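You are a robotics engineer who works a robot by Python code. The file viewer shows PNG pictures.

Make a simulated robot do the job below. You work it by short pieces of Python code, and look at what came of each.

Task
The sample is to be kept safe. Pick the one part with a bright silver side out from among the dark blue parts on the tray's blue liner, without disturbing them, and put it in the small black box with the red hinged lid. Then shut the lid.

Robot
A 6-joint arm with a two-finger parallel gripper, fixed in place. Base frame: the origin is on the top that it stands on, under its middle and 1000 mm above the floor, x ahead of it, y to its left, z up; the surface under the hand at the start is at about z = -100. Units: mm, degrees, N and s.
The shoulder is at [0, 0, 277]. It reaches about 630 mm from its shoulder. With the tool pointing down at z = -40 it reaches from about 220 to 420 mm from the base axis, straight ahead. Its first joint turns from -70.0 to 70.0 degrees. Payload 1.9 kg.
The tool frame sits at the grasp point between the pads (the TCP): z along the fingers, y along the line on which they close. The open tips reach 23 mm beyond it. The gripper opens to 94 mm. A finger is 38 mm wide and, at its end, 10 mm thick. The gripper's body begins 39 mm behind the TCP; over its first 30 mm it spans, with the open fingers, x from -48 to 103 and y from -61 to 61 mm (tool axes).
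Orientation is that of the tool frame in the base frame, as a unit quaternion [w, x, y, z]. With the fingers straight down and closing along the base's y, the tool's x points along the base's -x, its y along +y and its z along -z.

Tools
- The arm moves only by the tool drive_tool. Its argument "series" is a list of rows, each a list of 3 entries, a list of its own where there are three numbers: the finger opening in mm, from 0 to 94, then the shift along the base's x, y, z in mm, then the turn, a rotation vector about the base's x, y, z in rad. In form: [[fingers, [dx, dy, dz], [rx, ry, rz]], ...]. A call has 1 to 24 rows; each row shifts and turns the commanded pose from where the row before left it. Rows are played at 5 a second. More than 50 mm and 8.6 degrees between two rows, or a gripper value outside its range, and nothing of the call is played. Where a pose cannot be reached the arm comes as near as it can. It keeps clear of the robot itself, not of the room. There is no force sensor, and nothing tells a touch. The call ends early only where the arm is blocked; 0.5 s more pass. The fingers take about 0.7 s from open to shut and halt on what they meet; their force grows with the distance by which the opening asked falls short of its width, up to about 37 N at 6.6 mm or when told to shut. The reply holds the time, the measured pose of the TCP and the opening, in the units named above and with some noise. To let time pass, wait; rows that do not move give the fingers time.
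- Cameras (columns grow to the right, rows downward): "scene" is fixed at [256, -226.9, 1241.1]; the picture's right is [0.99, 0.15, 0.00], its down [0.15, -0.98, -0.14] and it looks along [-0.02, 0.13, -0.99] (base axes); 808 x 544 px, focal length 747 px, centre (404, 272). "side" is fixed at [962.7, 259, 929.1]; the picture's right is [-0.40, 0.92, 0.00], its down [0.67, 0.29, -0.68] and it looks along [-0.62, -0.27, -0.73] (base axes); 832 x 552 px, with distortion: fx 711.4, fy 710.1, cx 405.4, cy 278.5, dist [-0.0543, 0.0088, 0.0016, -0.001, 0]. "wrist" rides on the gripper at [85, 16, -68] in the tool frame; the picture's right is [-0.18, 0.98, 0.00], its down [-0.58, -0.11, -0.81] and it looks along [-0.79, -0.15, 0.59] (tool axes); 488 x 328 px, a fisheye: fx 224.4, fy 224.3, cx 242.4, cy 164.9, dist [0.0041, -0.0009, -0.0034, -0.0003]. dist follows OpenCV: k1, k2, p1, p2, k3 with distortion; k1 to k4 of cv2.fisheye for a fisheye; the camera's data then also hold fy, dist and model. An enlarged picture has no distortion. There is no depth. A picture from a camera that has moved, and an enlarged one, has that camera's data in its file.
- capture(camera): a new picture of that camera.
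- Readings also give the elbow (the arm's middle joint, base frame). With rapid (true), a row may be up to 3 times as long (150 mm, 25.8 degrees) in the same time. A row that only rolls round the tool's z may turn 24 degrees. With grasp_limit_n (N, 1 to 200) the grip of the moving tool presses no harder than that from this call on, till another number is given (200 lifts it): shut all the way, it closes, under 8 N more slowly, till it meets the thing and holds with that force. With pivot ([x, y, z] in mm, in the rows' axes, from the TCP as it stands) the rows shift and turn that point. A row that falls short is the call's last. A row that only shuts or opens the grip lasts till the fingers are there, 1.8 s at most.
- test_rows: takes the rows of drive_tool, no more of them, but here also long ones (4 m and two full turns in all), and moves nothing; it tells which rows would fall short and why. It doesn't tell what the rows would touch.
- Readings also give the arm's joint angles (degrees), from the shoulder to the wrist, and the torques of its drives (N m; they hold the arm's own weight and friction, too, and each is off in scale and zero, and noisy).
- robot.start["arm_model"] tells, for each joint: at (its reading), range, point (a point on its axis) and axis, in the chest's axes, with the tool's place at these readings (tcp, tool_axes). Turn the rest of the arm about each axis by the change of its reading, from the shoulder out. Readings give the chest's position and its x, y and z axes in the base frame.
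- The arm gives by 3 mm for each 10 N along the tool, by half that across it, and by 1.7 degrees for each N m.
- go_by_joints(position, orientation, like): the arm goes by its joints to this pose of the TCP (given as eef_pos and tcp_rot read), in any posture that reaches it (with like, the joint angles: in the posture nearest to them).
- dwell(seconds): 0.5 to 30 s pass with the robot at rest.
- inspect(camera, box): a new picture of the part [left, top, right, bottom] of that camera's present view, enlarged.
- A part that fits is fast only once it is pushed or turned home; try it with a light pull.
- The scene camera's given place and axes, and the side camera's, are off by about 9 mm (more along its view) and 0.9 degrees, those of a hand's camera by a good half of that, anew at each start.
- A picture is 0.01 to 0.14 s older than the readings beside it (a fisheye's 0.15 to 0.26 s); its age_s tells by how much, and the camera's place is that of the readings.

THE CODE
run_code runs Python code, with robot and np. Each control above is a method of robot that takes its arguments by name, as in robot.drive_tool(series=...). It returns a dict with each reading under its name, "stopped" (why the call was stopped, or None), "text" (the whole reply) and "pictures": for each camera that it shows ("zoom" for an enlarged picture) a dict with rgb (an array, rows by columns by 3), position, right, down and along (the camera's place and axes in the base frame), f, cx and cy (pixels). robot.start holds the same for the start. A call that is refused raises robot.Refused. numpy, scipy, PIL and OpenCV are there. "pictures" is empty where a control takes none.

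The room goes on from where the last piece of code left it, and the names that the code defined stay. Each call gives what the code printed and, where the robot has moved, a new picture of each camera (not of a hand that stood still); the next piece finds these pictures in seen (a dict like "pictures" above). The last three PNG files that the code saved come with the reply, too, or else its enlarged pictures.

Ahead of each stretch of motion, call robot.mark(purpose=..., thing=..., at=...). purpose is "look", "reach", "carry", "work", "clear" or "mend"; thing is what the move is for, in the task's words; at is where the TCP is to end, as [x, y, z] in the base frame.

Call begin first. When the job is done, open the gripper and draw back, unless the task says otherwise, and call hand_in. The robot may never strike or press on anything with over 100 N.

Request:
begin()

```text
The code runs in /workdir/runs/start0.
time_s: 0.0
eef_pos: [307.8, -172.1, 281.3]
tcp_rot: [0.0, 0.0, 1.0, 0.0]
opening: 94.2
joint angles: [29.3, 30.6, 0.0, 76.8, -25.1, 86.2, -54.3]
joint torques: [-0.23, -5.55, 0.22, -1.97, 0.07, -0.03, -0.04]
elbow: [134.5, -73.3, 481.4]
chest position: [0.1, 0.2, 277.1]
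chest axes: [[1.0, 0.0, 0.0], [0.0, 1.0, 0.0], [0.0, 0.0, 1.0]]
at 0 s; pictures: scene, wrist, side
```

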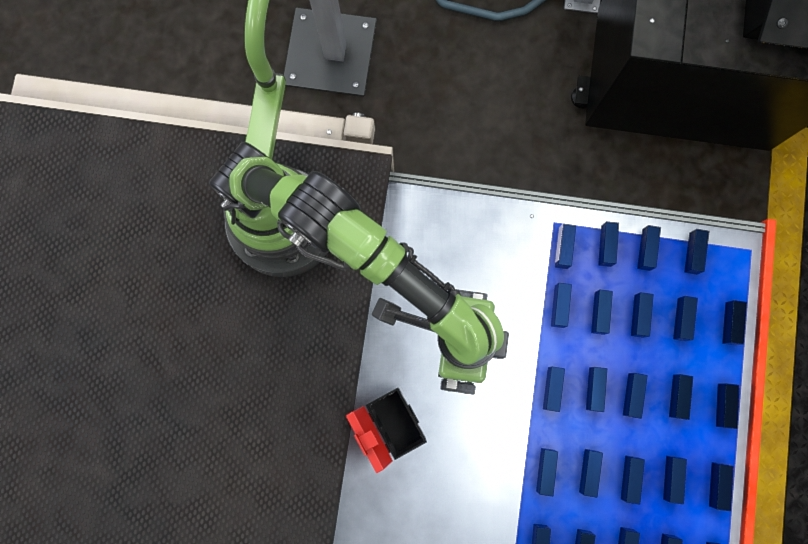

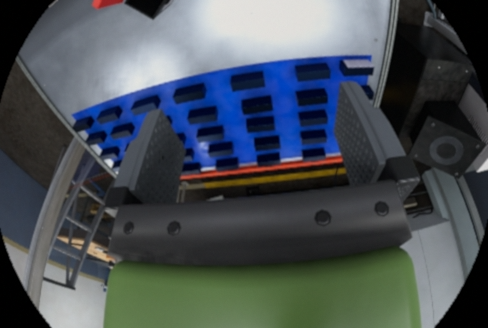

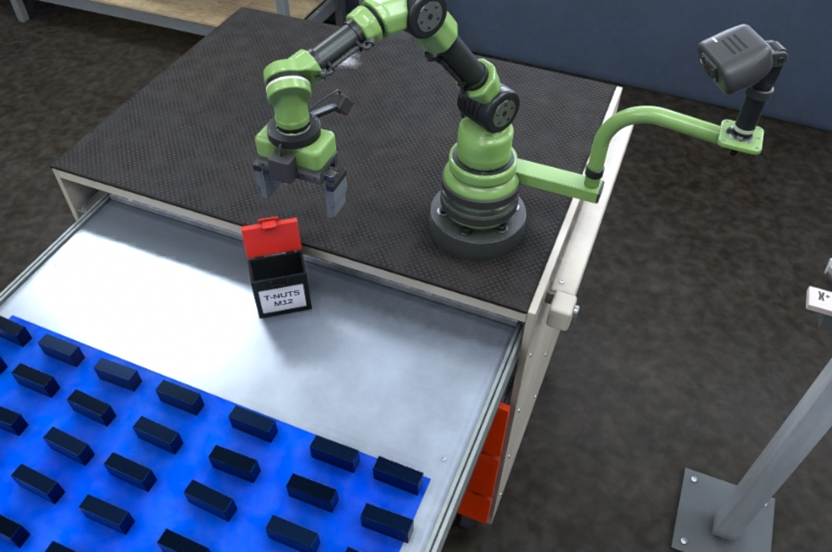

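```python
print(robot.start.keys())
print(robot.start['arm_model'])
print(robot.start['text'])
for k,v in robot.start['pictures'].items():
    print(k,{a:b for a,b in v.items() if a!='rgb'})
z1=robot.inspect(camera='scene',box=[520,200,640,290])
z2=robot.inspect(camera='scene',box=[325,375,455,485])
z3=robot.inspect(camera='side',box=[215,205,345,330])
```

```text
dict_keys(['stopped', 'text', 'time_s', 'eef_pos', 'tcp_rot', 'opening', 'joint angles', 'joint torques', 'elbow', 'chest position', 'chest axes', 'pictures', 'arm_model'])
{'at': [29.26, 30.63, 0.0, 76.84, -25.09, 86.17, -54.32], 'range': [[-68.0, 68.0], [-84.0, 118.0], [0.0, 0.0], [2.0, 147.0], [-164.0, 164.0], [-164.0, 164.0], [-172.0, 172.0]], 'point': [[0.0, 0.0, -107.0], [0.0, 0.0, 0.0], [34.4, -19.2, 66.5], [132.8, -74.4, 209.3], [193.1, -108.2, 213.0], [307.6, -172.3, 171.7], [307.6, -172.3, 111.7]], 'axis': [[0.0, 0.0, -1.0], [0.4887, 0.8724, 0.0], [0.0, 0.0, 0.0], [0.4887, 0.8724, 0.0], [0.8322, -0.4662, -0.3003], [0.7033, 0.5049, -0.5004], [-0.0002, -0.0003, -1.0]], 'slides': [False, False, False, False, False, False, False], 'tcp': [307.6, -172.4, 4.7], 'tool_axes': [[-1.0, -0.0001, 0.0002], [-0.0001, 1.0, -0.0003], [-0.0002, -0.0003, -1.0]]}
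time_s: 0.0
eef_pos: [307.8, -172.1, 281.3]
tcp_rot: [0.0, 0.0, 1.0, 0.0]
opening: 94.2
joint angles: [29.3, 30.6, 0.0, 76.8, -25.1, 86.2, -54.3]
joint torques: [-0.23, -5.55, 0.22, -1.97, 0.07, -0.03, -0.04]
elbow: [134.5, -73.3, 481.4]
chest position: [0.1, 0.2, 277.1]
chest axes: [[1.0, 0.0, 0.0], [0.0, 1.0, 0.0], [0.0, 0.0, 1.0]]
scene {'position': array([ 256. , -226.9, 1241.1]), 'right': array([0.988 , 0.1545, 0.    ]), 'down': array([ 0.1531, -0.9789, -0.1354]), 'along': array([-0.0209,  0.1337, -0.9908]), 'f': 747.3, 'cx': 404.0, 'cy': 272.0, 'age_s': 0.1}
wrist {'position': array([ 222.7, -157.1,  349.3]), 'right': array([ 1.832e-01,  9.830e-01, -2.000e-04]), 'down': array([ 0.5819, -0.1083,  0.8061]), 'along': array([ 0.7924, -0.1479, -0.5918]), 'f': 224.4, 'cx': 242.4, 'cy': 164.9, 'fy': 224.3, 'dist': array([ 0.0041, -0.0009, -0.0034, -0.0003]), 'model': 'fisheye', 'age_s': 0.259}
side {'position': array([962.7, 259. , 929.1]), 'right': array([-0.3977,  0.9175,  0.    ]), 'down': array([ 0.6738,  0.292 , -0.6788]), 'along': array([-0.6228, -0.27  , -0.7343]), 'f': 711.4, 'cx': 405.4, 'cy': 278.5, 'fy': 710.1, 'dist': array([-0.0543,  0.0088,  0.0016, -0.001 ,  0.    ]), 'model': 'radial', 'age_s': 0.093}
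at 0 s; pictures: 002_zoom.png, 003_zoom.png, 004_zoom.png
```

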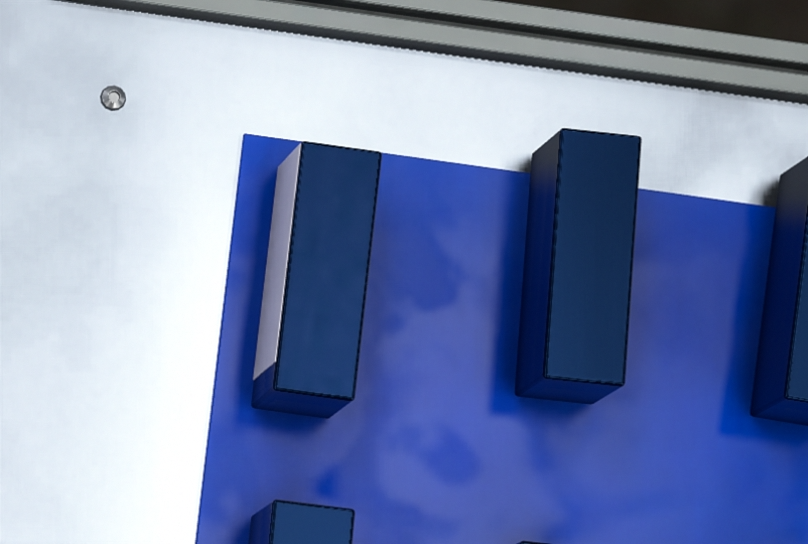

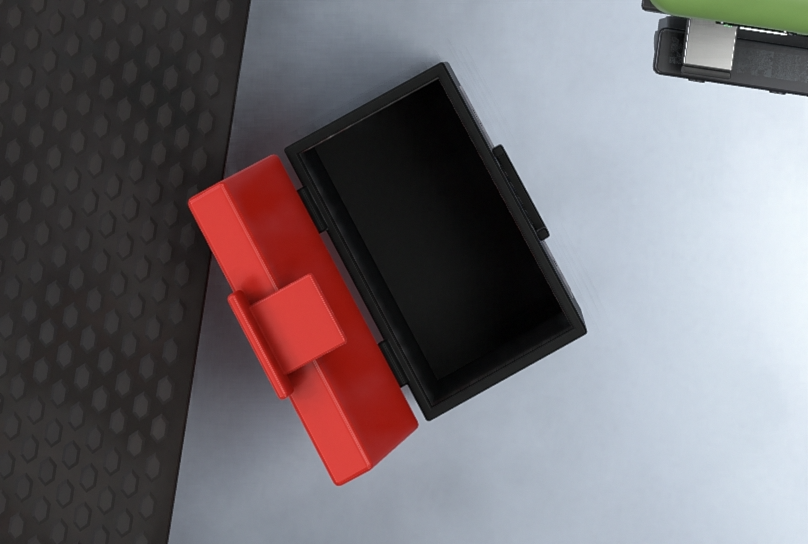

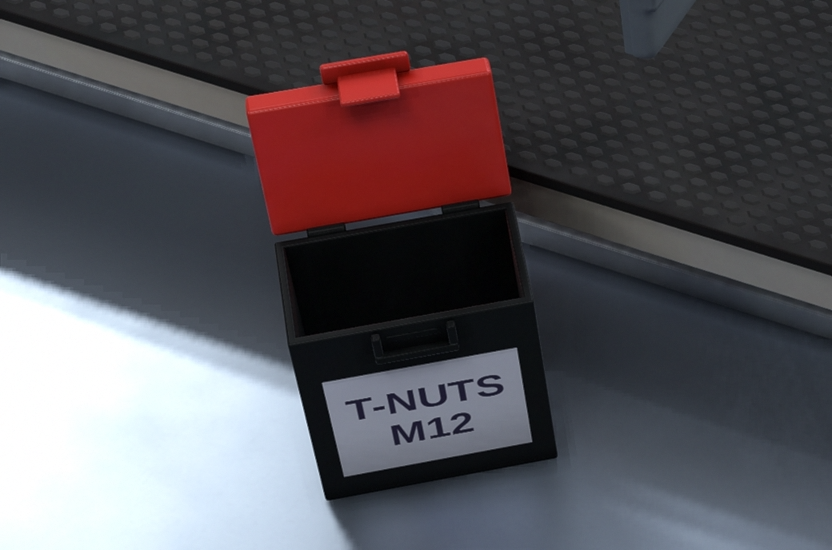

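```python
z4=robot.inspect(camera='side',box=[340,425,450,520])
z5=robot.inspect(camera='scene',box=[500,200,808,544])
z6=robot.inspect(camera='wrist',box=[60,30,400,190])
for z in (z1,z2,z3,z4,z5,z6):
    print({a:b for a,b in z['pictures']['zoom'].items() if a!='rgb'}, z['pictures']['zoom']['rgb'].shape)
```

```text
{'position': array([ 256. , -226.9, 1241.1]), 'right': array([0.988 , 0.1545, 0.    ]), 'down': array([ 0.1531, -0.9789, -0.1354]), 'along': array([-0.0209,  0.1337, -0.9908]), 'f': 4517.1, 'cx': -659.8, 'cy': 435.2, 'age_s': 0.1} (544, 808, 3)
{'position': array([ 256. , -226.9, 1241.1]), 'right': array([0.988 , 0.1545, 0.    ]), 'down': array([ 0.1531, -0.9789, -0.1354]), 'along': array([-0.0209,  0.1337, -0.9908]), 'f': 3695.8, 'cx': 473.2, 'cy': -509.4, 'age_s': 0.1} (544, 808, 3)
{'position': array([962.7, 259. , 929.1]), 'right': array([-0.3977,  0.9175,  0.    ]), 'down': array([ 0.6738,  0.292 , -0.6788]), 'along': array([-0.6228, -0.27  , -0.7343]), 'f': 3112.6, 'cx': 966.1, 'cy': 324.1, 'age_s': 0.093} (550, 832, 3)
{'position': array([962.7, 259. , 929.1]), 'right': array([-0.3977,  0.9175,  0.    ]), 'down': array([ 0.6738,  0.292 , -0.6788]), 'along': array([-0.6228, -0.27  , -0.7343]), 'f': 4070.3, 'cx': 475.3, 'cy': -841.1, 'age_s': 0.093} (550, 832, 3)
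{'position': array([ 256. , -226.9, 1241.1]), 'right': array([0.988 , 0.1545, 0.    ]), 'down': array([ 0.1531, -0.9789, -0.1354]), 'along': array([-0.0209,  0.1337, -0.9908]), 'f': 1181.8, 'cx': 169.1, 'cy': 113.9, 'age_s': 0.1} (544, 808, 3)
{'position': array([ 222.7, -157.1,  349.3]), 'right': array([ 1.832e-01,  9.830e-01, -2.000e-04]), 'down': array([ 0.5819, -0.1083,  0.8061]), 'along': array([ 0.7924, -0.1479, -0.5918]), 'f': 213.0, 'cx': 273.6, 'cy': 329.5, 'age_s': 0.259} (488, 488, 3)
at 0 s; pictures: 005_zoom.png, 006_zoom.png, 007_zoom.png
```

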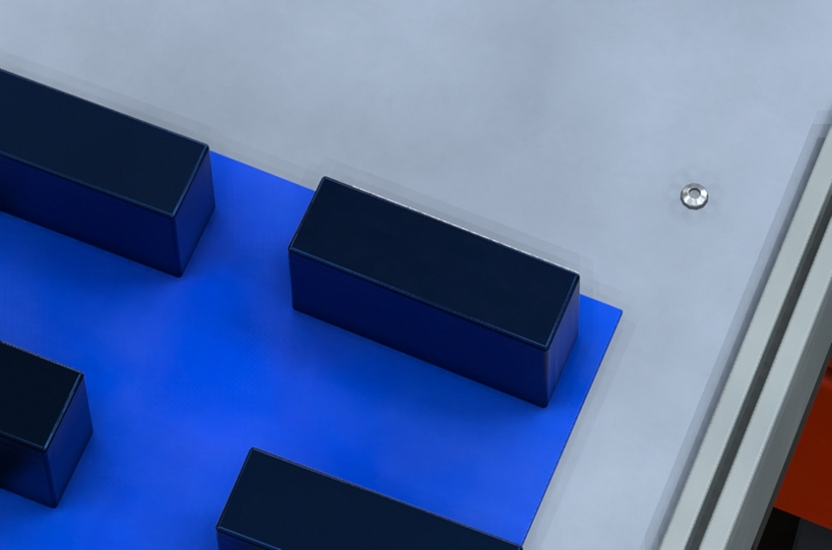

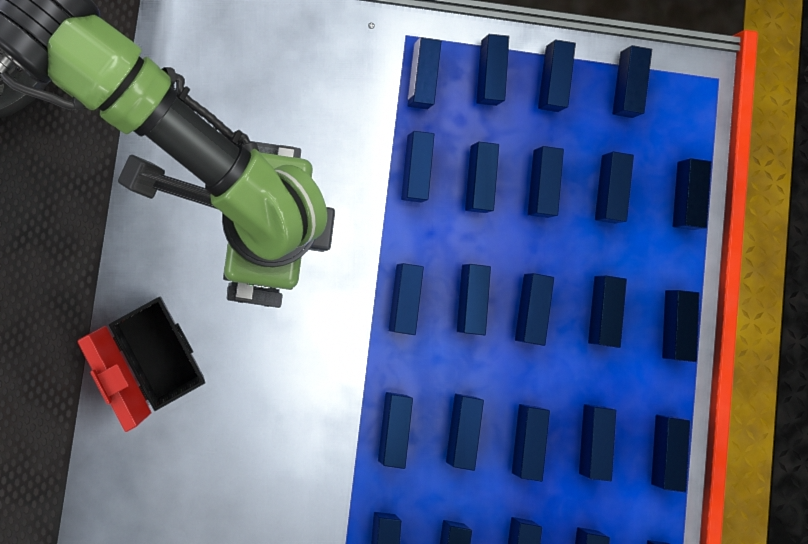

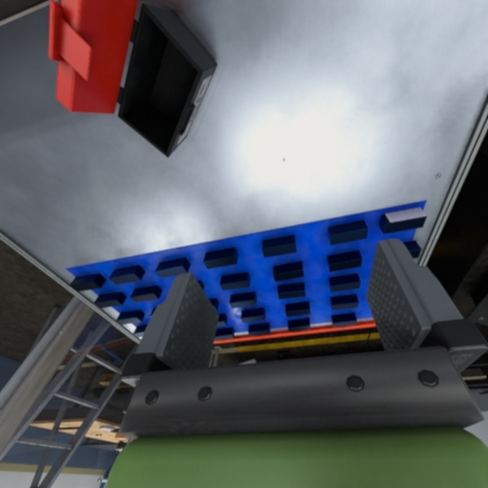

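```python
import cv2
from PIL import Image
def P(z): return z['pictures']['zoom']
def ray(c,uv):
    u,v=uv
    if c.get('model')=='fisheye':
        K=np.array([[c['f'],0,c['cx']],[0,c['fy'],c['cy']],[0,0,1.]])
        x,y=cv2.fisheye.undistortPoints(np.array([[[u,v]]],float),K,np.array(c['dist'],float))[0,0]
    elif c.get('model')=='radial':
        K=np.array([[c['f'],0,c['cx']],[0,c['fy'],c['cy']],[0,0,1.]])
        x,y=cv2.undistortPoints(np.array([[[u,v]]],float),K,np.array(c['dist'],float))[0,0]
    else:
        x,y=(u-c['cx'])/c['f'],(v-c['cy'])/c['f']
    d=c['along']+x*c['right']+y*c['down']
    return np.array(c['position'],float),d/np.linalg.norm(d)
def tri(obs):
    A=np.zeros((3,3));b=np.zeros(3)
    rs=[ray(c,uv) for c,uv in obs]
    for o,d in rs:
        M=np.eye(3)-np.outer(d,d);A+=M;b+=M@o
    p=np.linalg.solve(A,b)
    return p,[np.linalg.norm((np.eye(3)-np.outer(d,d))@(p-o)) for o,d in rs]
def onz(c,uv,z):
    o,d=ray(c,uv);return o+d*(z-o[2])/d[2]
np.set_printoptions(precision=1,suppress=True)
pts={'pTL':[(P(z1),(302,142)),(P(z4),(579,274))],
'pTR':[(P(z1),(381,152)),(P(z4),(546,348))],
'pBR':[(P(z1),(354,399)),(P(z4),(289,249))],
'pBL':[(P(z1),(275,389)),(P(z4),(324,177))],
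'pBRb':[(P(z1),(328,418)),(P(z4),(293,309))],
'liner':[(P(z1),(244,134)),(P(z4),(622,311))],
'rivet':[(P(z1),(113,97)),(P(z4),(694,196))],
'bF+':[(P(z2),(443,62)),(P(z3),(532,301))],
'bF-':[(P(z2),(586,331)),(P(z3),(289,343))],
'bB-':[(P(z2),(428,420)),(P(z3),(276,241))],
'bB+':[(P(z2),(285,151)),(P(z3),(513,203))],
}
for k,o in pts.items():
    p,r=tri(o);print(k,p,np.round(r,1))
z7=robot.inspect(camera='scene',box=[360,275,520,405])
z8=robot.inspect(camera='side',box=[235,80,375,225])
z9=robot.inspect(camera='side',box=[410,130,560,275])
```

```text
pTL [489.4  78.7 -47.3] [4.2 4.2]
pTR [512.3  79.  -46.4] [4.2 4.2]
pBR [513.4   6.2 -46.9] [4.5 4.5]
pBL [490.6   5.7 -47.4] [4.5 4.5]
pBRb [513.2   5.7 -81. ] [4.8 4.8]
liner [478.2  86.9 -81.9] [4.6 4.6]
rivet [438.3  92.1 -82.8] [4.5 4.5]
bF+ [ 247.2 -246.3   14.5] [4.2 4.2]
bF- [ 306.2 -324.2   14.9] [4.6 4.6]
bB- [ 259.7 -359.7   14.8] [5. 5.]
bB+ [ 200.2 -282.2   12.7] [4.9 4.9]
at 0 s; pictures: 008_zoom.png, 009_zoom.png, 010_zoom.png
```

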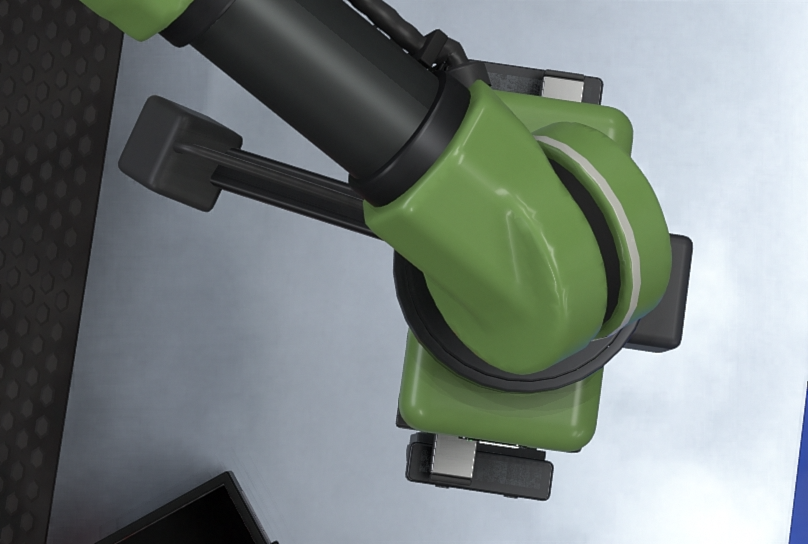

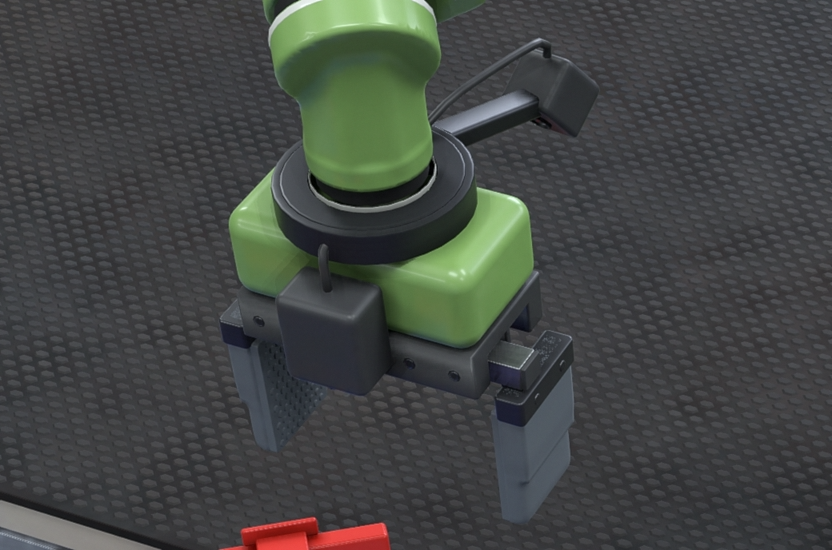

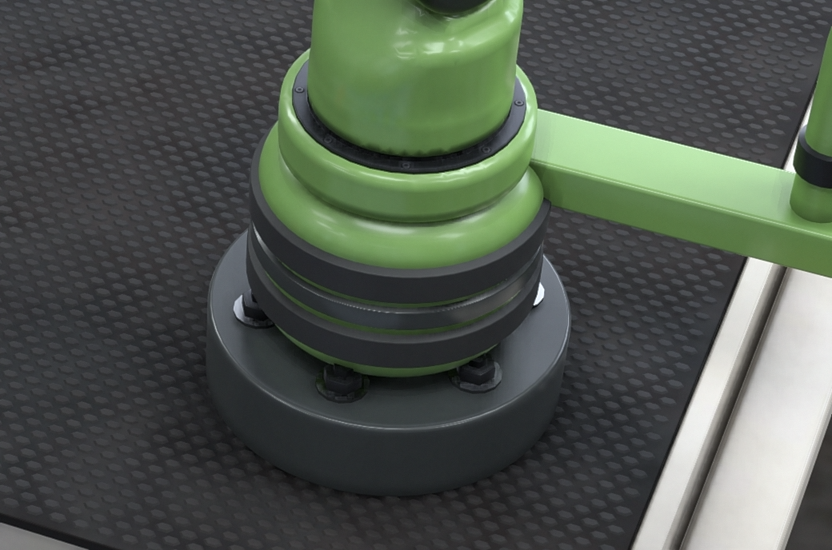

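```python
za=robot.inspect(camera='scene',box=[320,100,440,200])
zb=robot.inspect(camera='side',box=[480,270,600,370])
zc=robot.inspect(camera='scene',box=[205,160,355,290])
```

```text
at 0 s; pictures: 011_zoom.png, 012_zoom.png, 013_zoom.png
```

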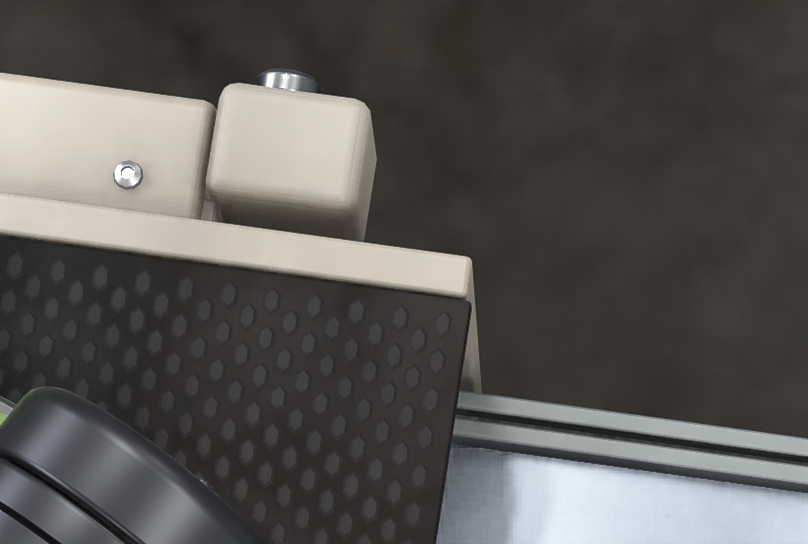

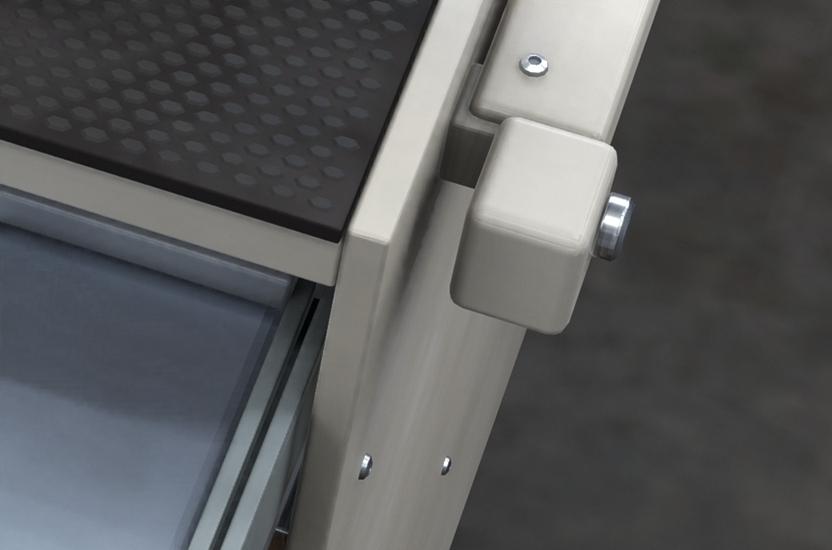

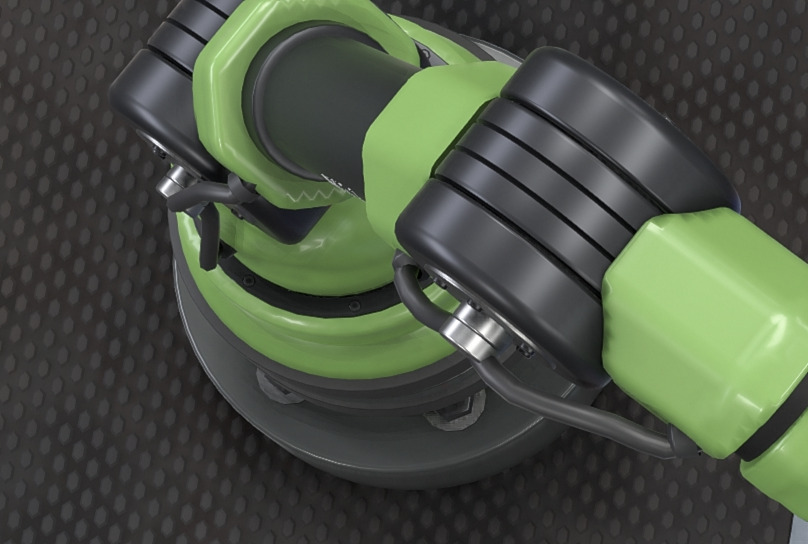

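```python
zd=robot.inspect(camera='side',box=[240,145,360,225])
def save(img,name,scale=1,gamma=1,gain=1):
    a=np.clip((img.astype(float)/255*gain),0,1)**gamma*255
    im=Image.fromarray(a.astype(np.uint8))
    if scale!=1: im=im.resize((int(im.width*scale),int(im.height*scale)),Image.BICUBIC)
    im.save(name)
save(P(zd)['rgb'],'a.png',1,0.8,1.3)
save(P(z2)['rgb'],'b.png',1.5,0.6,3)
save(P(z3)['rgb'],'c.png',1.5,0.6,3)
```

```text
at 0 s; pictures: a.png, b.png, c.png
```

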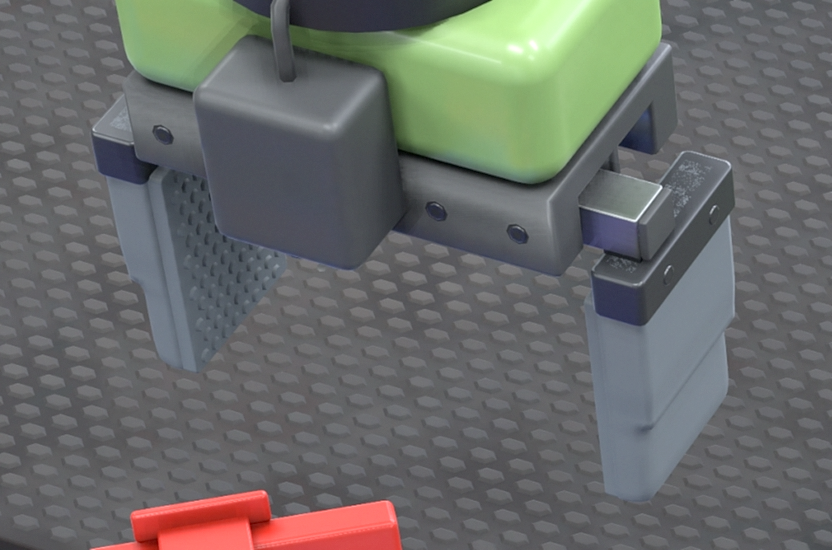

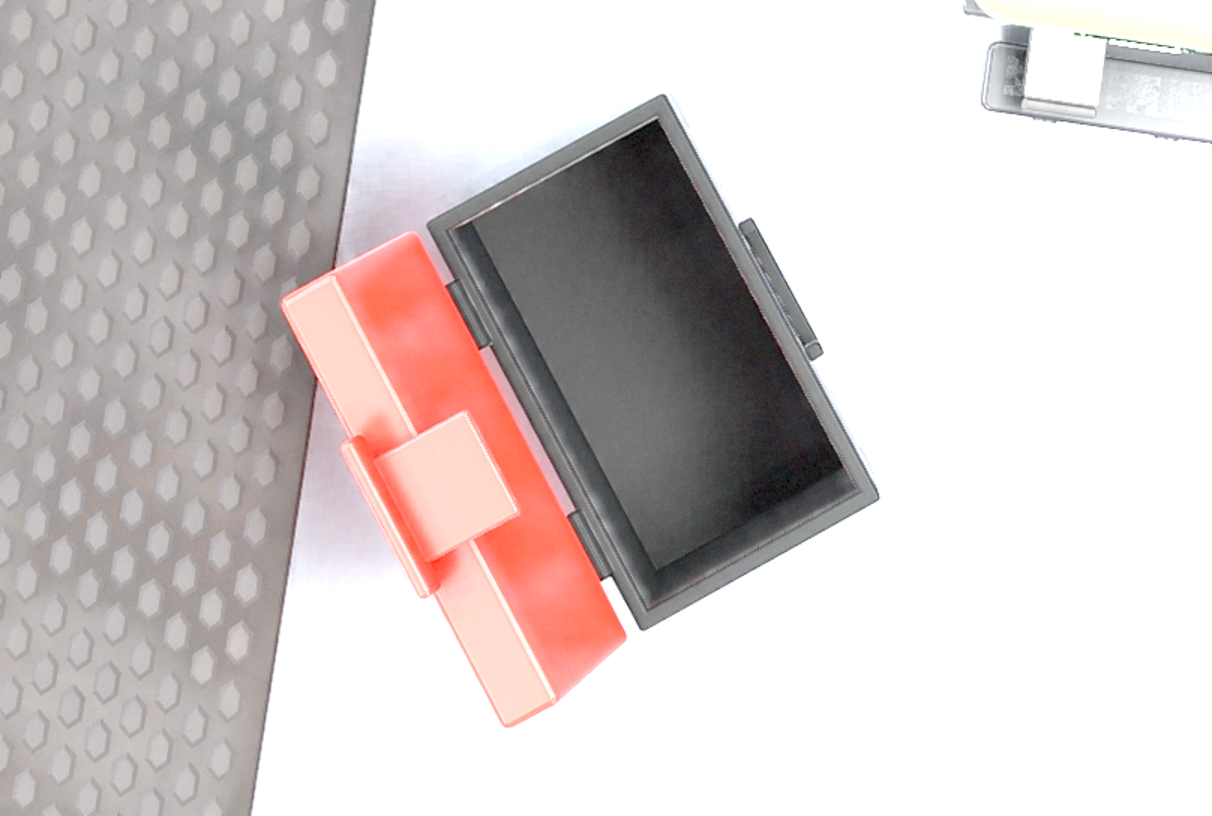

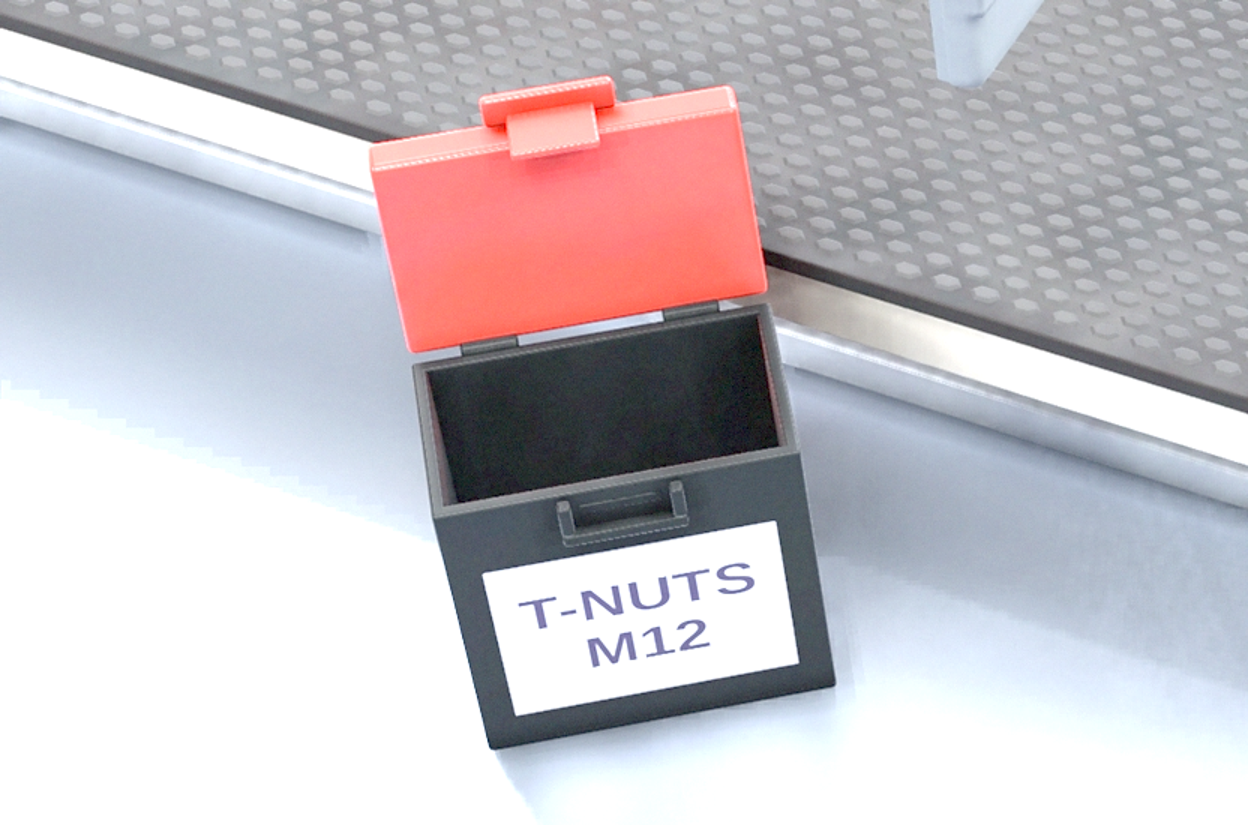

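```python
w1=robot.inspect(camera='wrist',box=[325,40,395,110])
w2=robot.inspect(camera='wrist',box=[85,0,185,35])
w3=robot.inspect(camera='wrist',box=[100,70,200,190])
for z in (w1,w2,w3):
    print({a:b for a,b in z['pictures']['zoom'].items() if a!='rgb'}, z['pictures']['zoom']['rgb'].shape)
save(P(w1)['rgb'],'a.png',2,0.8,1.2);save(P(w2)['rgb'],'b.png',2,0.7,1.5);save(P(z6)['rgb'],'c.png',2.5,0.7,1.2)
```

```text
{'position': array([ 222.7, -157.1,  349.3]), 'right': array([ 0.2,  1. , -0. ]), 'down': array([ 0.6, -0.1,  0.8]), 'along': array([ 0.8, -0.1, -0.6]), 'f': 906.3, 'cx': -357.2, 'cy': 708.4, 'age_s': 0.259} (488, 488, 3)
{'position': array([ 222.7, -157.1,  349.3]), 'right': array([ 0.2,  1. , -0. ]), 'down': array([ 0.6, -0.1,  0.8]), 'along': array([ 0.8, -0.1, -0.6]), 'f': 594.8, 'cx': 663.9, 'cy': 791.1, 'age_s': 0.259} (488, 488, 3)
{'position': array([ 222.7, -157.1,  349.3]), 'right': array([ 0.2,  1. , -0. ]), 'down': array([ 0.6, -0.1,  0.8]), 'along': array([ 0.8, -0.1, -0.6]), 'f': 739.8, 'cx': 608.1, 'cy': 391.3, 'age_s': 0.259} (488, 488, 3)
at 0 s; pictures: a.png, b.png, c.png
```

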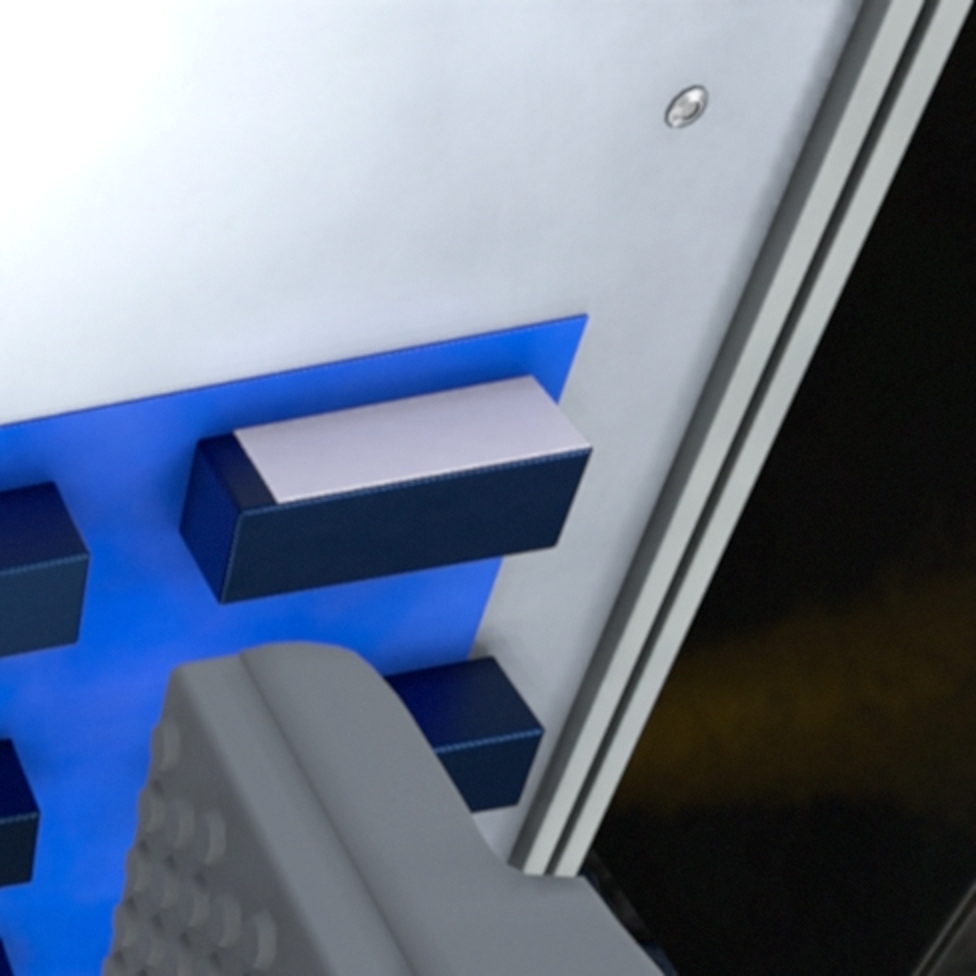

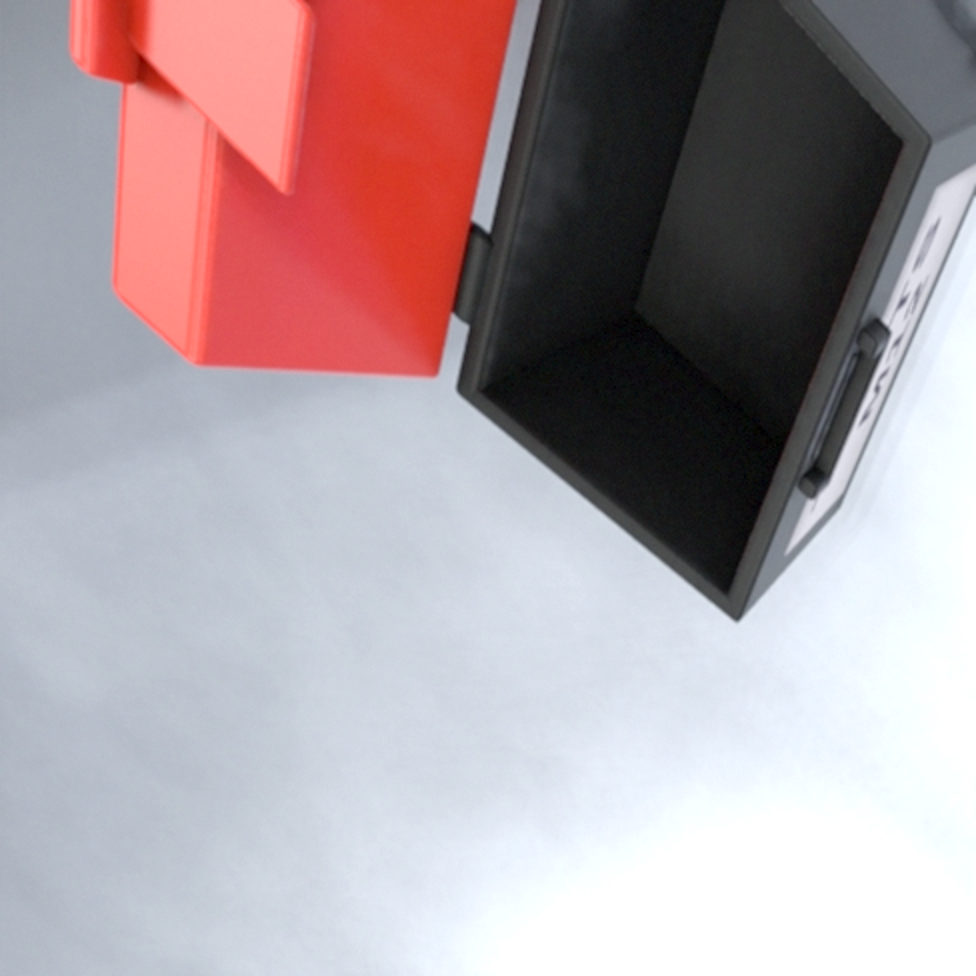

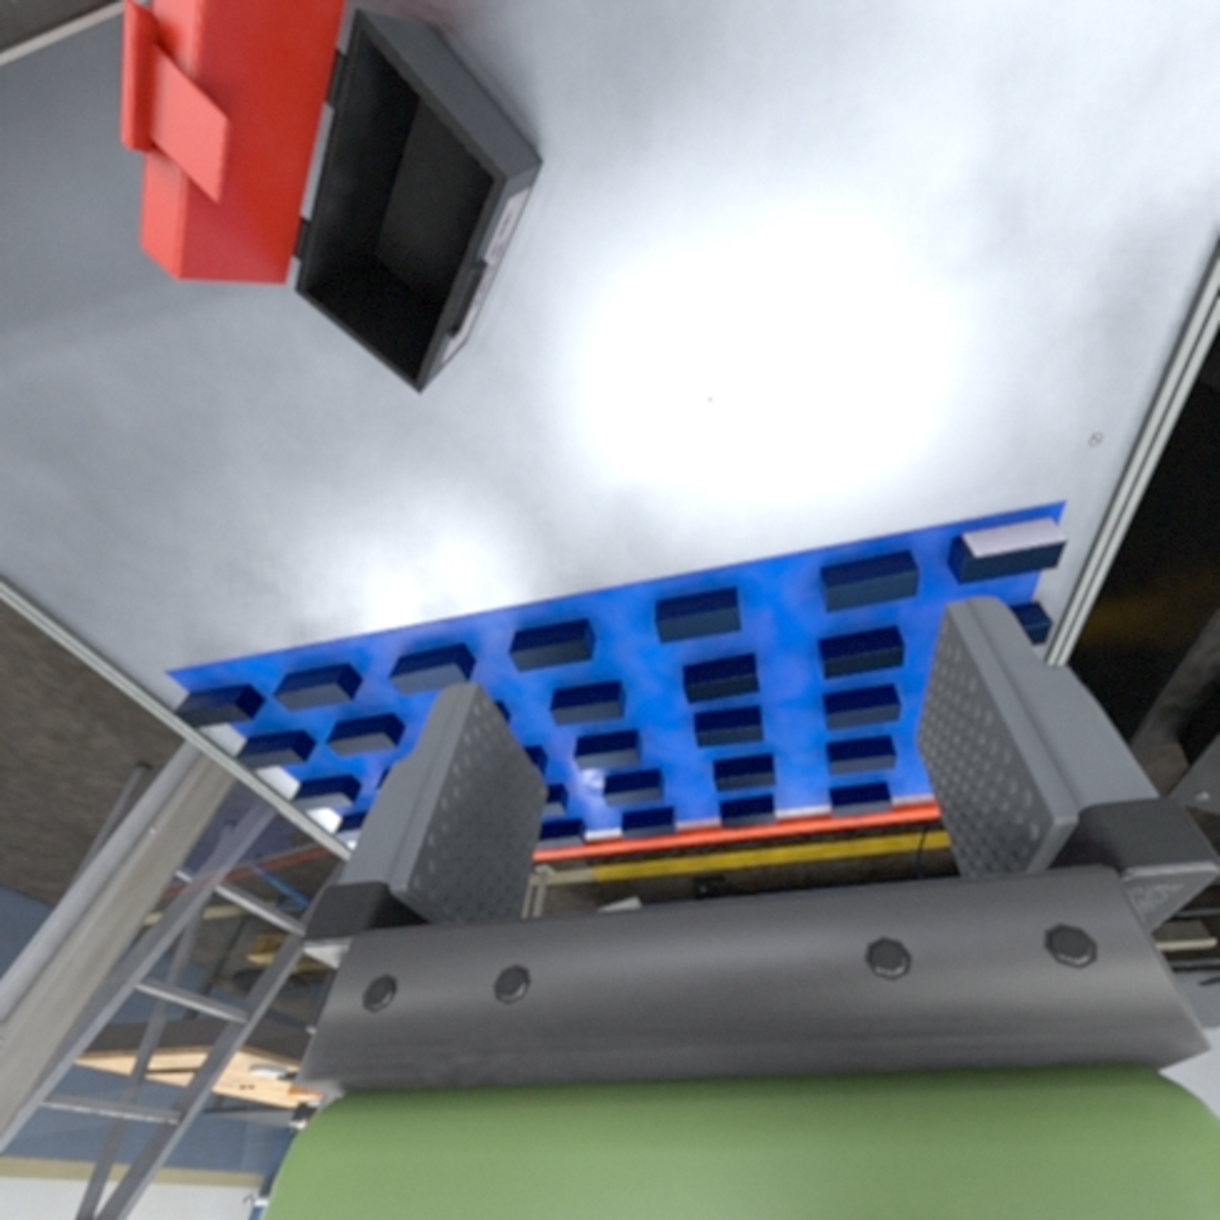

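```python
ze=robot.inspect(camera='scene',box=[265,0,405,100])
zf=robot.inspect(camera='side',box=[660,450,800,552])
zg=robot.inspect(camera='side',box=[20,130,160,230])
```

```text
at 0 s; pictures: 018_zoom.png, 019_zoom.png, 020_zoom.png
```

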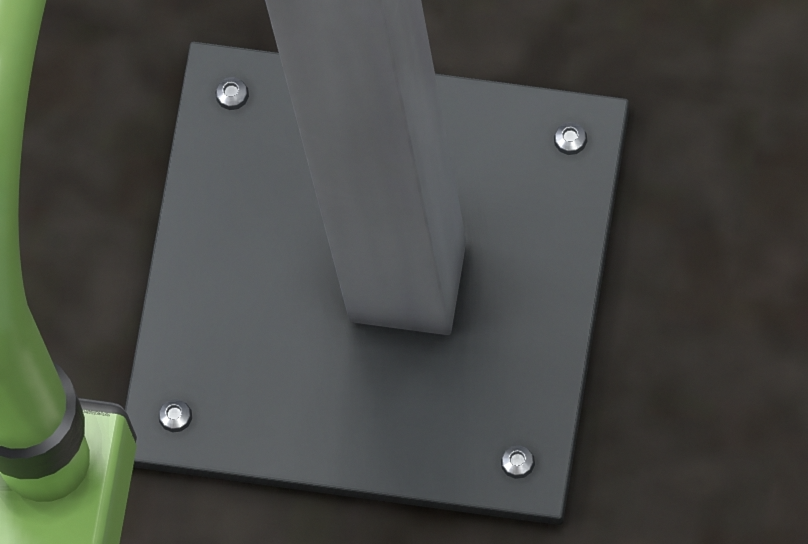

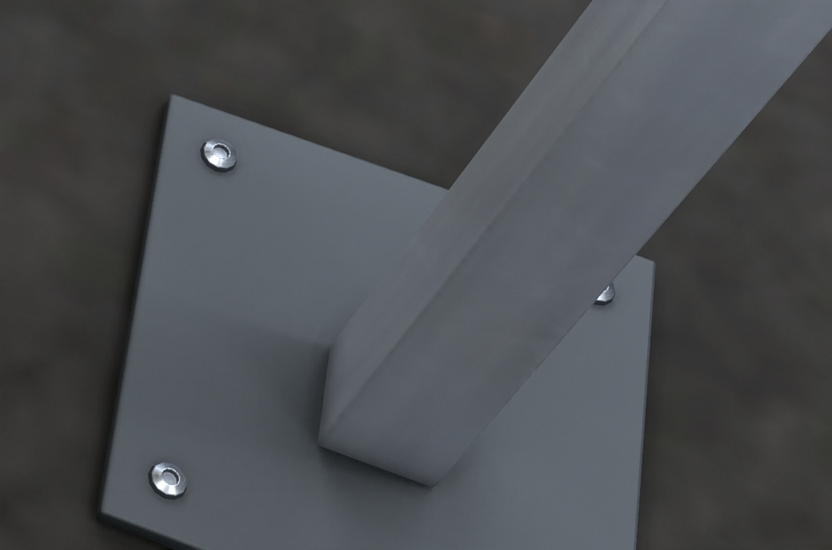

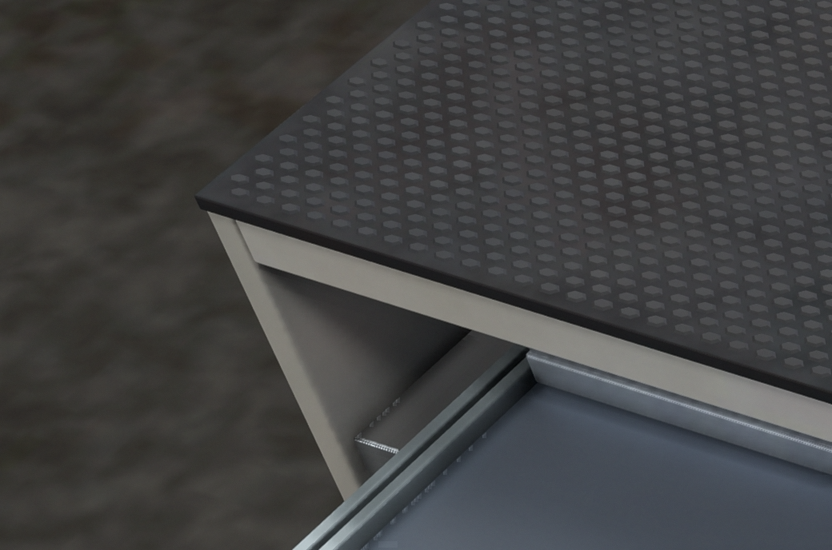

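```python
from scipy.optimize import least_squares
from scipy.spatial.transform import Rotation as Rot
def q2R(q): return Rot.from_quat([q[1],q[2],q[3],q[0]]).as_matrix()
OBS=[]  # (camname, camdict, ptname, uv, sigma_px, toolpose or None)
S0=robot.start
pose0=(np.array(S0['eef_pos']),q2R(S0['tcp_rot']))
def add(cam,c,d,scale=1,sig=1.5,pose=None):
    for k,uv in d.items(): OBS.append((cam,c,k,(np.array(uv,float)+0.5)/scale-0.5,sig,pose))
add('scene',P(z1),dict(pTL=(302,142),pTR=(381,152),pBR=(354,399),pBL=(275,389),pBRb=(328,418),pBLb=(252,406),liner=(244,134),rivet=(113,97)))
add('side',P(z4),dict(pTL=(579,274),pTR=(546,348),pBR=(289,249),pBL=(324,177),pBRb=(293,309),pTRb=(546,407),liner=(622,311),rivet=(694,196)))
add('wrist',P(w1),dict(pTL=(591,448),pTR=(554,546),pBR=(222,603),pBL=(240,514),pBLb=(199,441),pBRb=(181,530),liner=(587,315),rivet=(686,106)),2,1.2,pose0)
add('wrist',P(w2),{'bF+':(931,140),'bF-':(738,622),'bB-':(457,390),'lit-':(200,365),'lot-':(113,291),'lib-':(438,377),'floorB-':(637,310)},2,1.5,pose0)
add('wrist',P(z6),{'bB+':(357,9),'bF+b':(542,161)},2.5,1.2,pose0)
add('scene',P(z2),{'bF+':(666,94),'bF-':(880,496),'bB-':(642,631),'bB+':(427,225),'lit-':(556,703),'lot-':(506,727),'lib-':(627,637),'lit+':(333,270),'lot+':(281,301),'lib+':(417,232),'floorB-':(656,570)},1.5)
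add('side',P(z3),{'bB-':(413,364),'bB+':(769,303),'bF+':(800,452),'bF-':(433,518),'bF-b':(491,749),'bF+b':(836,685),'lit-':(372,170),'lot-':(369,145),'lib-':(411,353),'lit+':(737,107),'lot+':(733,86),'lib+':(767,292)},1.5)
add('scene',P(za),dict(mat=(470,302),riv2=(128,174),wall=(471,258)),1,2)
add('side',P(zb),dict(mat=(343,232),riv2=(534,64),wall=(388,242)),1,2)
add('scene',P(ze),dict(f1=(175,414),f2=(517,460),f3=(191,42),f4=(562,518)))
add('side',P(zf),dict(f1=(219,154),f2=(168,479),f3=(655,262),f4=(101,513)))
add('side',P(zg),dict(mat2=(196,196)),1,2)
add('side',P(zd),{'T:tipR':(629,498),'T:tipL':(179,368),'T:hRn':(645,292),'T:hRf':(733,165),'T:hLn':(92,131)},1,4,pose0)
add('scene',P(z7),{'T:hLf':(406,481),'T:hLn':(549,500),'T:hRn':(602,79)},1,3,pose0)
add('wrist',P(z6),{'T:iLf':(477,684),'T:iRf':(946,603),'T:iLn':(547,785),'T:iRn':(918,742)},2.5,2,pose0)
def toolpt(k,h):
    a,b,c=h
    return np.array({'T:tipR':(-19,52,22.5),'T:tipL':(-19,-52,22.5),'T:hRn':(-a,b,c),'T:hRf':(a,b,c),'T:hLn':(-a,-b,c),'T:hLf':(a,-b,c),
      'T:iLf':(18.5,-47,22.5),'T:iRf':(18.5,47,22.5),'T:iLn':(-18.5,-47,22.5),'T:iRn':(-18.5,47,22.5)}[k],float)
def corr(c,off):
    Rm=np.array([c['right'],c['down'],c['along']]).T
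    u,s,vt=np.linalg.svd(Rm);Rm=u@vt
    c2=dict(c);c2['position']=np.array(c['position'])+Rm@off[:3]
    R2=Rm@Rot.from_rotvec(np.radians(off[3:])).as_matrix()
    c2['right'],c2['down'],c2['along']=R2.T
    return c2
def proj(c,p):
    d=np.atleast_2d(p)-c['position']
    X=np.stack([d@c['right'],d@c['down'],d@c['along']],1)
    if c.get('model')=='fisheye':
        r=np.hypot(X[:,0],X[:,1]);th=np.arctan2(r,X[:,2]);k=c['dist']
        td=th*(1+k[0]*th**2+k[1]*th**4+k[2]*th**6+k[3]*th**8)
        o=np.stack([c['f']*X[:,0]/r*td+c['cx'],c['fy']*X[:,1]/r*td+c['cy']],1)
    elif c.get('model')=='radial':
        K=np.array([[c['f'],0,c['cx']],[0,c['fy'],c['cy']],[0,0,1.]])
        o=cv2.projectPoints(X,np.zeros(3),np.zeros(3),K,np.array(c['dist'],float))[0][:,0]
    else:
        o=np.stack([c['f']*X[:,0]/X[:,2]+c['cx'],c['f']*X[:,1]/X[:,2]+c['cy']],1)
    return o[0] if np.ndim(p)==1 else o
CAMS=['scene','side','wrist']
EXTRA=[]
def BA(verbose=True):
    names=sorted({o[2] for o in OBS if not o[2].startswith('T:')})
    init=[]
    for n in names:
        ob=[(o[1],o[3]) for o in OBS if o[2]==n]
        init.append(tri(ob)[0] if len(ob)>1 else onz(*ob[0],-50))
    x0=np.concatenate([np.zeros(18),[22,62,-40],[90,40],np.ravel(init)])
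    def unpack(x): return {c:x[6*i:6*i+6] for i,c in enumerate(CAMS)},x[18:21],x[21:23],dict(zip(names,x[23:].reshape(-1,3)))
    def res(x,det=False):
        off,h,ped,pt=unpack(x);r=[];cache={}
        for cam,c,k,uv,sig,pose in OBS:
            if id(c) not in cache: cache[id(c)]=corr(c,off[cam])
            p=pose[0]+pose[1]@toolpt(k,h) if k.startswith('T:') else pt[k]
            e=(proj(cache[id(c)],p)-uv);r+=list(e/sig)
            if det and np.abs(e/sig).max()>1.5: print(cam,k,e)
        for c,s in zip(CAMS,(1,1,.55)):
            r+=list(off[c]/(s*np.array([4,4,8,.55,.55,.55])))
        r+=[pt['mat'][2]/0.7,pt['mat2'][2]/0.7]
        zf_=pt['liner'][2]
        r+=[(pt[k][2]-zf_)/0.7 for k in('pBRb','pBLb','pTRb')]+[(pt[k][2]-zf_+1)/1 for k in('bF-b','bF+b')]
        r+=[(pt[k][2]-pt['pTL'][2])/.3 for k in('pTR','pBR','pBL')]+[(pt[k][2]-pt['bF+'][2])/.3 for k in('bF-','bB-','bB+')]
        r+=[(pt[k][2]-pt['f1'][2])/.5 for k in('f2',)]+[(pt['f3'][2]-pt['f4'][2])/.5,(pt['f3'][2]+988)/6]
        for a,b in (('bF+','bF+b'),('bF-','bF-b'),('pBR','pBRb'),('pBL','pBLb'),('pTR','pTRb')): r+=list((pt[a]-pt[b])[:2]/.5)
        r+=[(ped[0]-90)/50,(ped[1]-40)/50]
        for f in EXTRA: r+=list(f(off,h,ped,pt))
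        return np.array(r)
    s=least_squares(res,x0,loss='soft_l1',f_scale=2,x_scale='jac')
    off,h,ped,pt=unpack(s.x)
    if verbose:
        res(s.x,True)
        cov=np.linalg.inv(s.jac.T@s.jac);sd=np.sqrt(np.diag(cov))
        print('cost',s.cost,{k:np.round(v,2).tolist() for k,v in off.items()},h,ped)
        for i,n in enumerate(names): print(n,pt[n],sd[23+3*i:26+3*i])
    return off,h,ped,pt
OFF,H,PED,PT=BA()
```

```text
cost 22.703188260840413 {'scene': [-3.46, 8.36, 10.87, 0.89, -0.56, 0.62], 'side': [4.74, -3.04, 10.76, -0.22, 0.18, 0.33], 'wrist': [-3.98, 3.52, 1.15, -0.08, -0.57, 0.17]} [ 20.4  61.6 -36.8] [90. 40.]
bB+ [ 183.2 -275.8   -0.4] [1.1 0.9 1.2]
bB- [ 242.3 -354.5   -0.4] [1.1 1.  1.2]
bF+ [ 230.3 -240.4   -0.4] [0.9 0.8 1.2]
bF+b [ 230.1 -240.4  -98.2] [1.1 0.9 1.5]
bF- [ 289.3 -318.9   -0.4] [1.  0.9 1.2]
bF-b [ 289.2 -318.9  -98.1] [1.1 1.  1.6]
f1 [-253.5  658.3 -982.3] [5.2 5.2 5.5]
f2 [ -54.5  658.6 -982.3] [4.6 5.  5.5]
f3 [-283.7  887.3 -986.3] [5.7 6.  5.1]
f4 [ -24.4  629.6 -986.3] [4.5 4.8 5.1]
floorB- [ 242.9 -349.7  -96.8] [1.2 1.2 3.5]
lib+ [ 181.2 -277.5    1.2] [1.1 0.9 1.5]
lib- [ 239.6 -356.2    0.6] [1.1 1.  1.5]
liner [464.1  92.9 -97.4] [1.5 1.7 1.4]
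lit+ [ 168.6 -286.    57.6] [1.1 0.9 1.4]
lit- [ 227.8 -365.6   55.9] [1.  1.  1.3]
lot+ [ 158.5 -293.8   53.8] [1.1 0.9 1.4]
lot- [ 217.8 -372.5   54.5] [1.1 1.  1.3]
mat [163.6 145.4  -0.4] [1.6 1.8 0.7]
mat2 [ 166.9 -888.1   -0. ] [3.1 3.2 0.7]
pBL [476.2  11.  -62.9] [1.3 1.4 1.3]
pBLb [476.1  11.2 -97.1] [1.4 1.5 1.5]
pBR [498.7  11.3 -62.9] [1.4 1.5 1.3]
pBRb [498.6  11.1 -97.3] [1.4 1.5 1.5]
pTL [475.6  84.4 -62.9] [1.4 1.7 1.3]
pTR [498.3  84.5 -62.8] [1.5 1.7 1.3]
pTRb [498.1  84.6 -97.2] [1.5 1.7 1.5]
riv2 [ 46.1 180.  -27.8] [2.  2.1 1.7]
rivet [424.1  98.7 -98.7] [1.4 1.7 1.4]
wall [161.6 159.6  -1.3] [1.7 1.8 1.5]
at 0 s; pictures: none, as the robot has not moved
```

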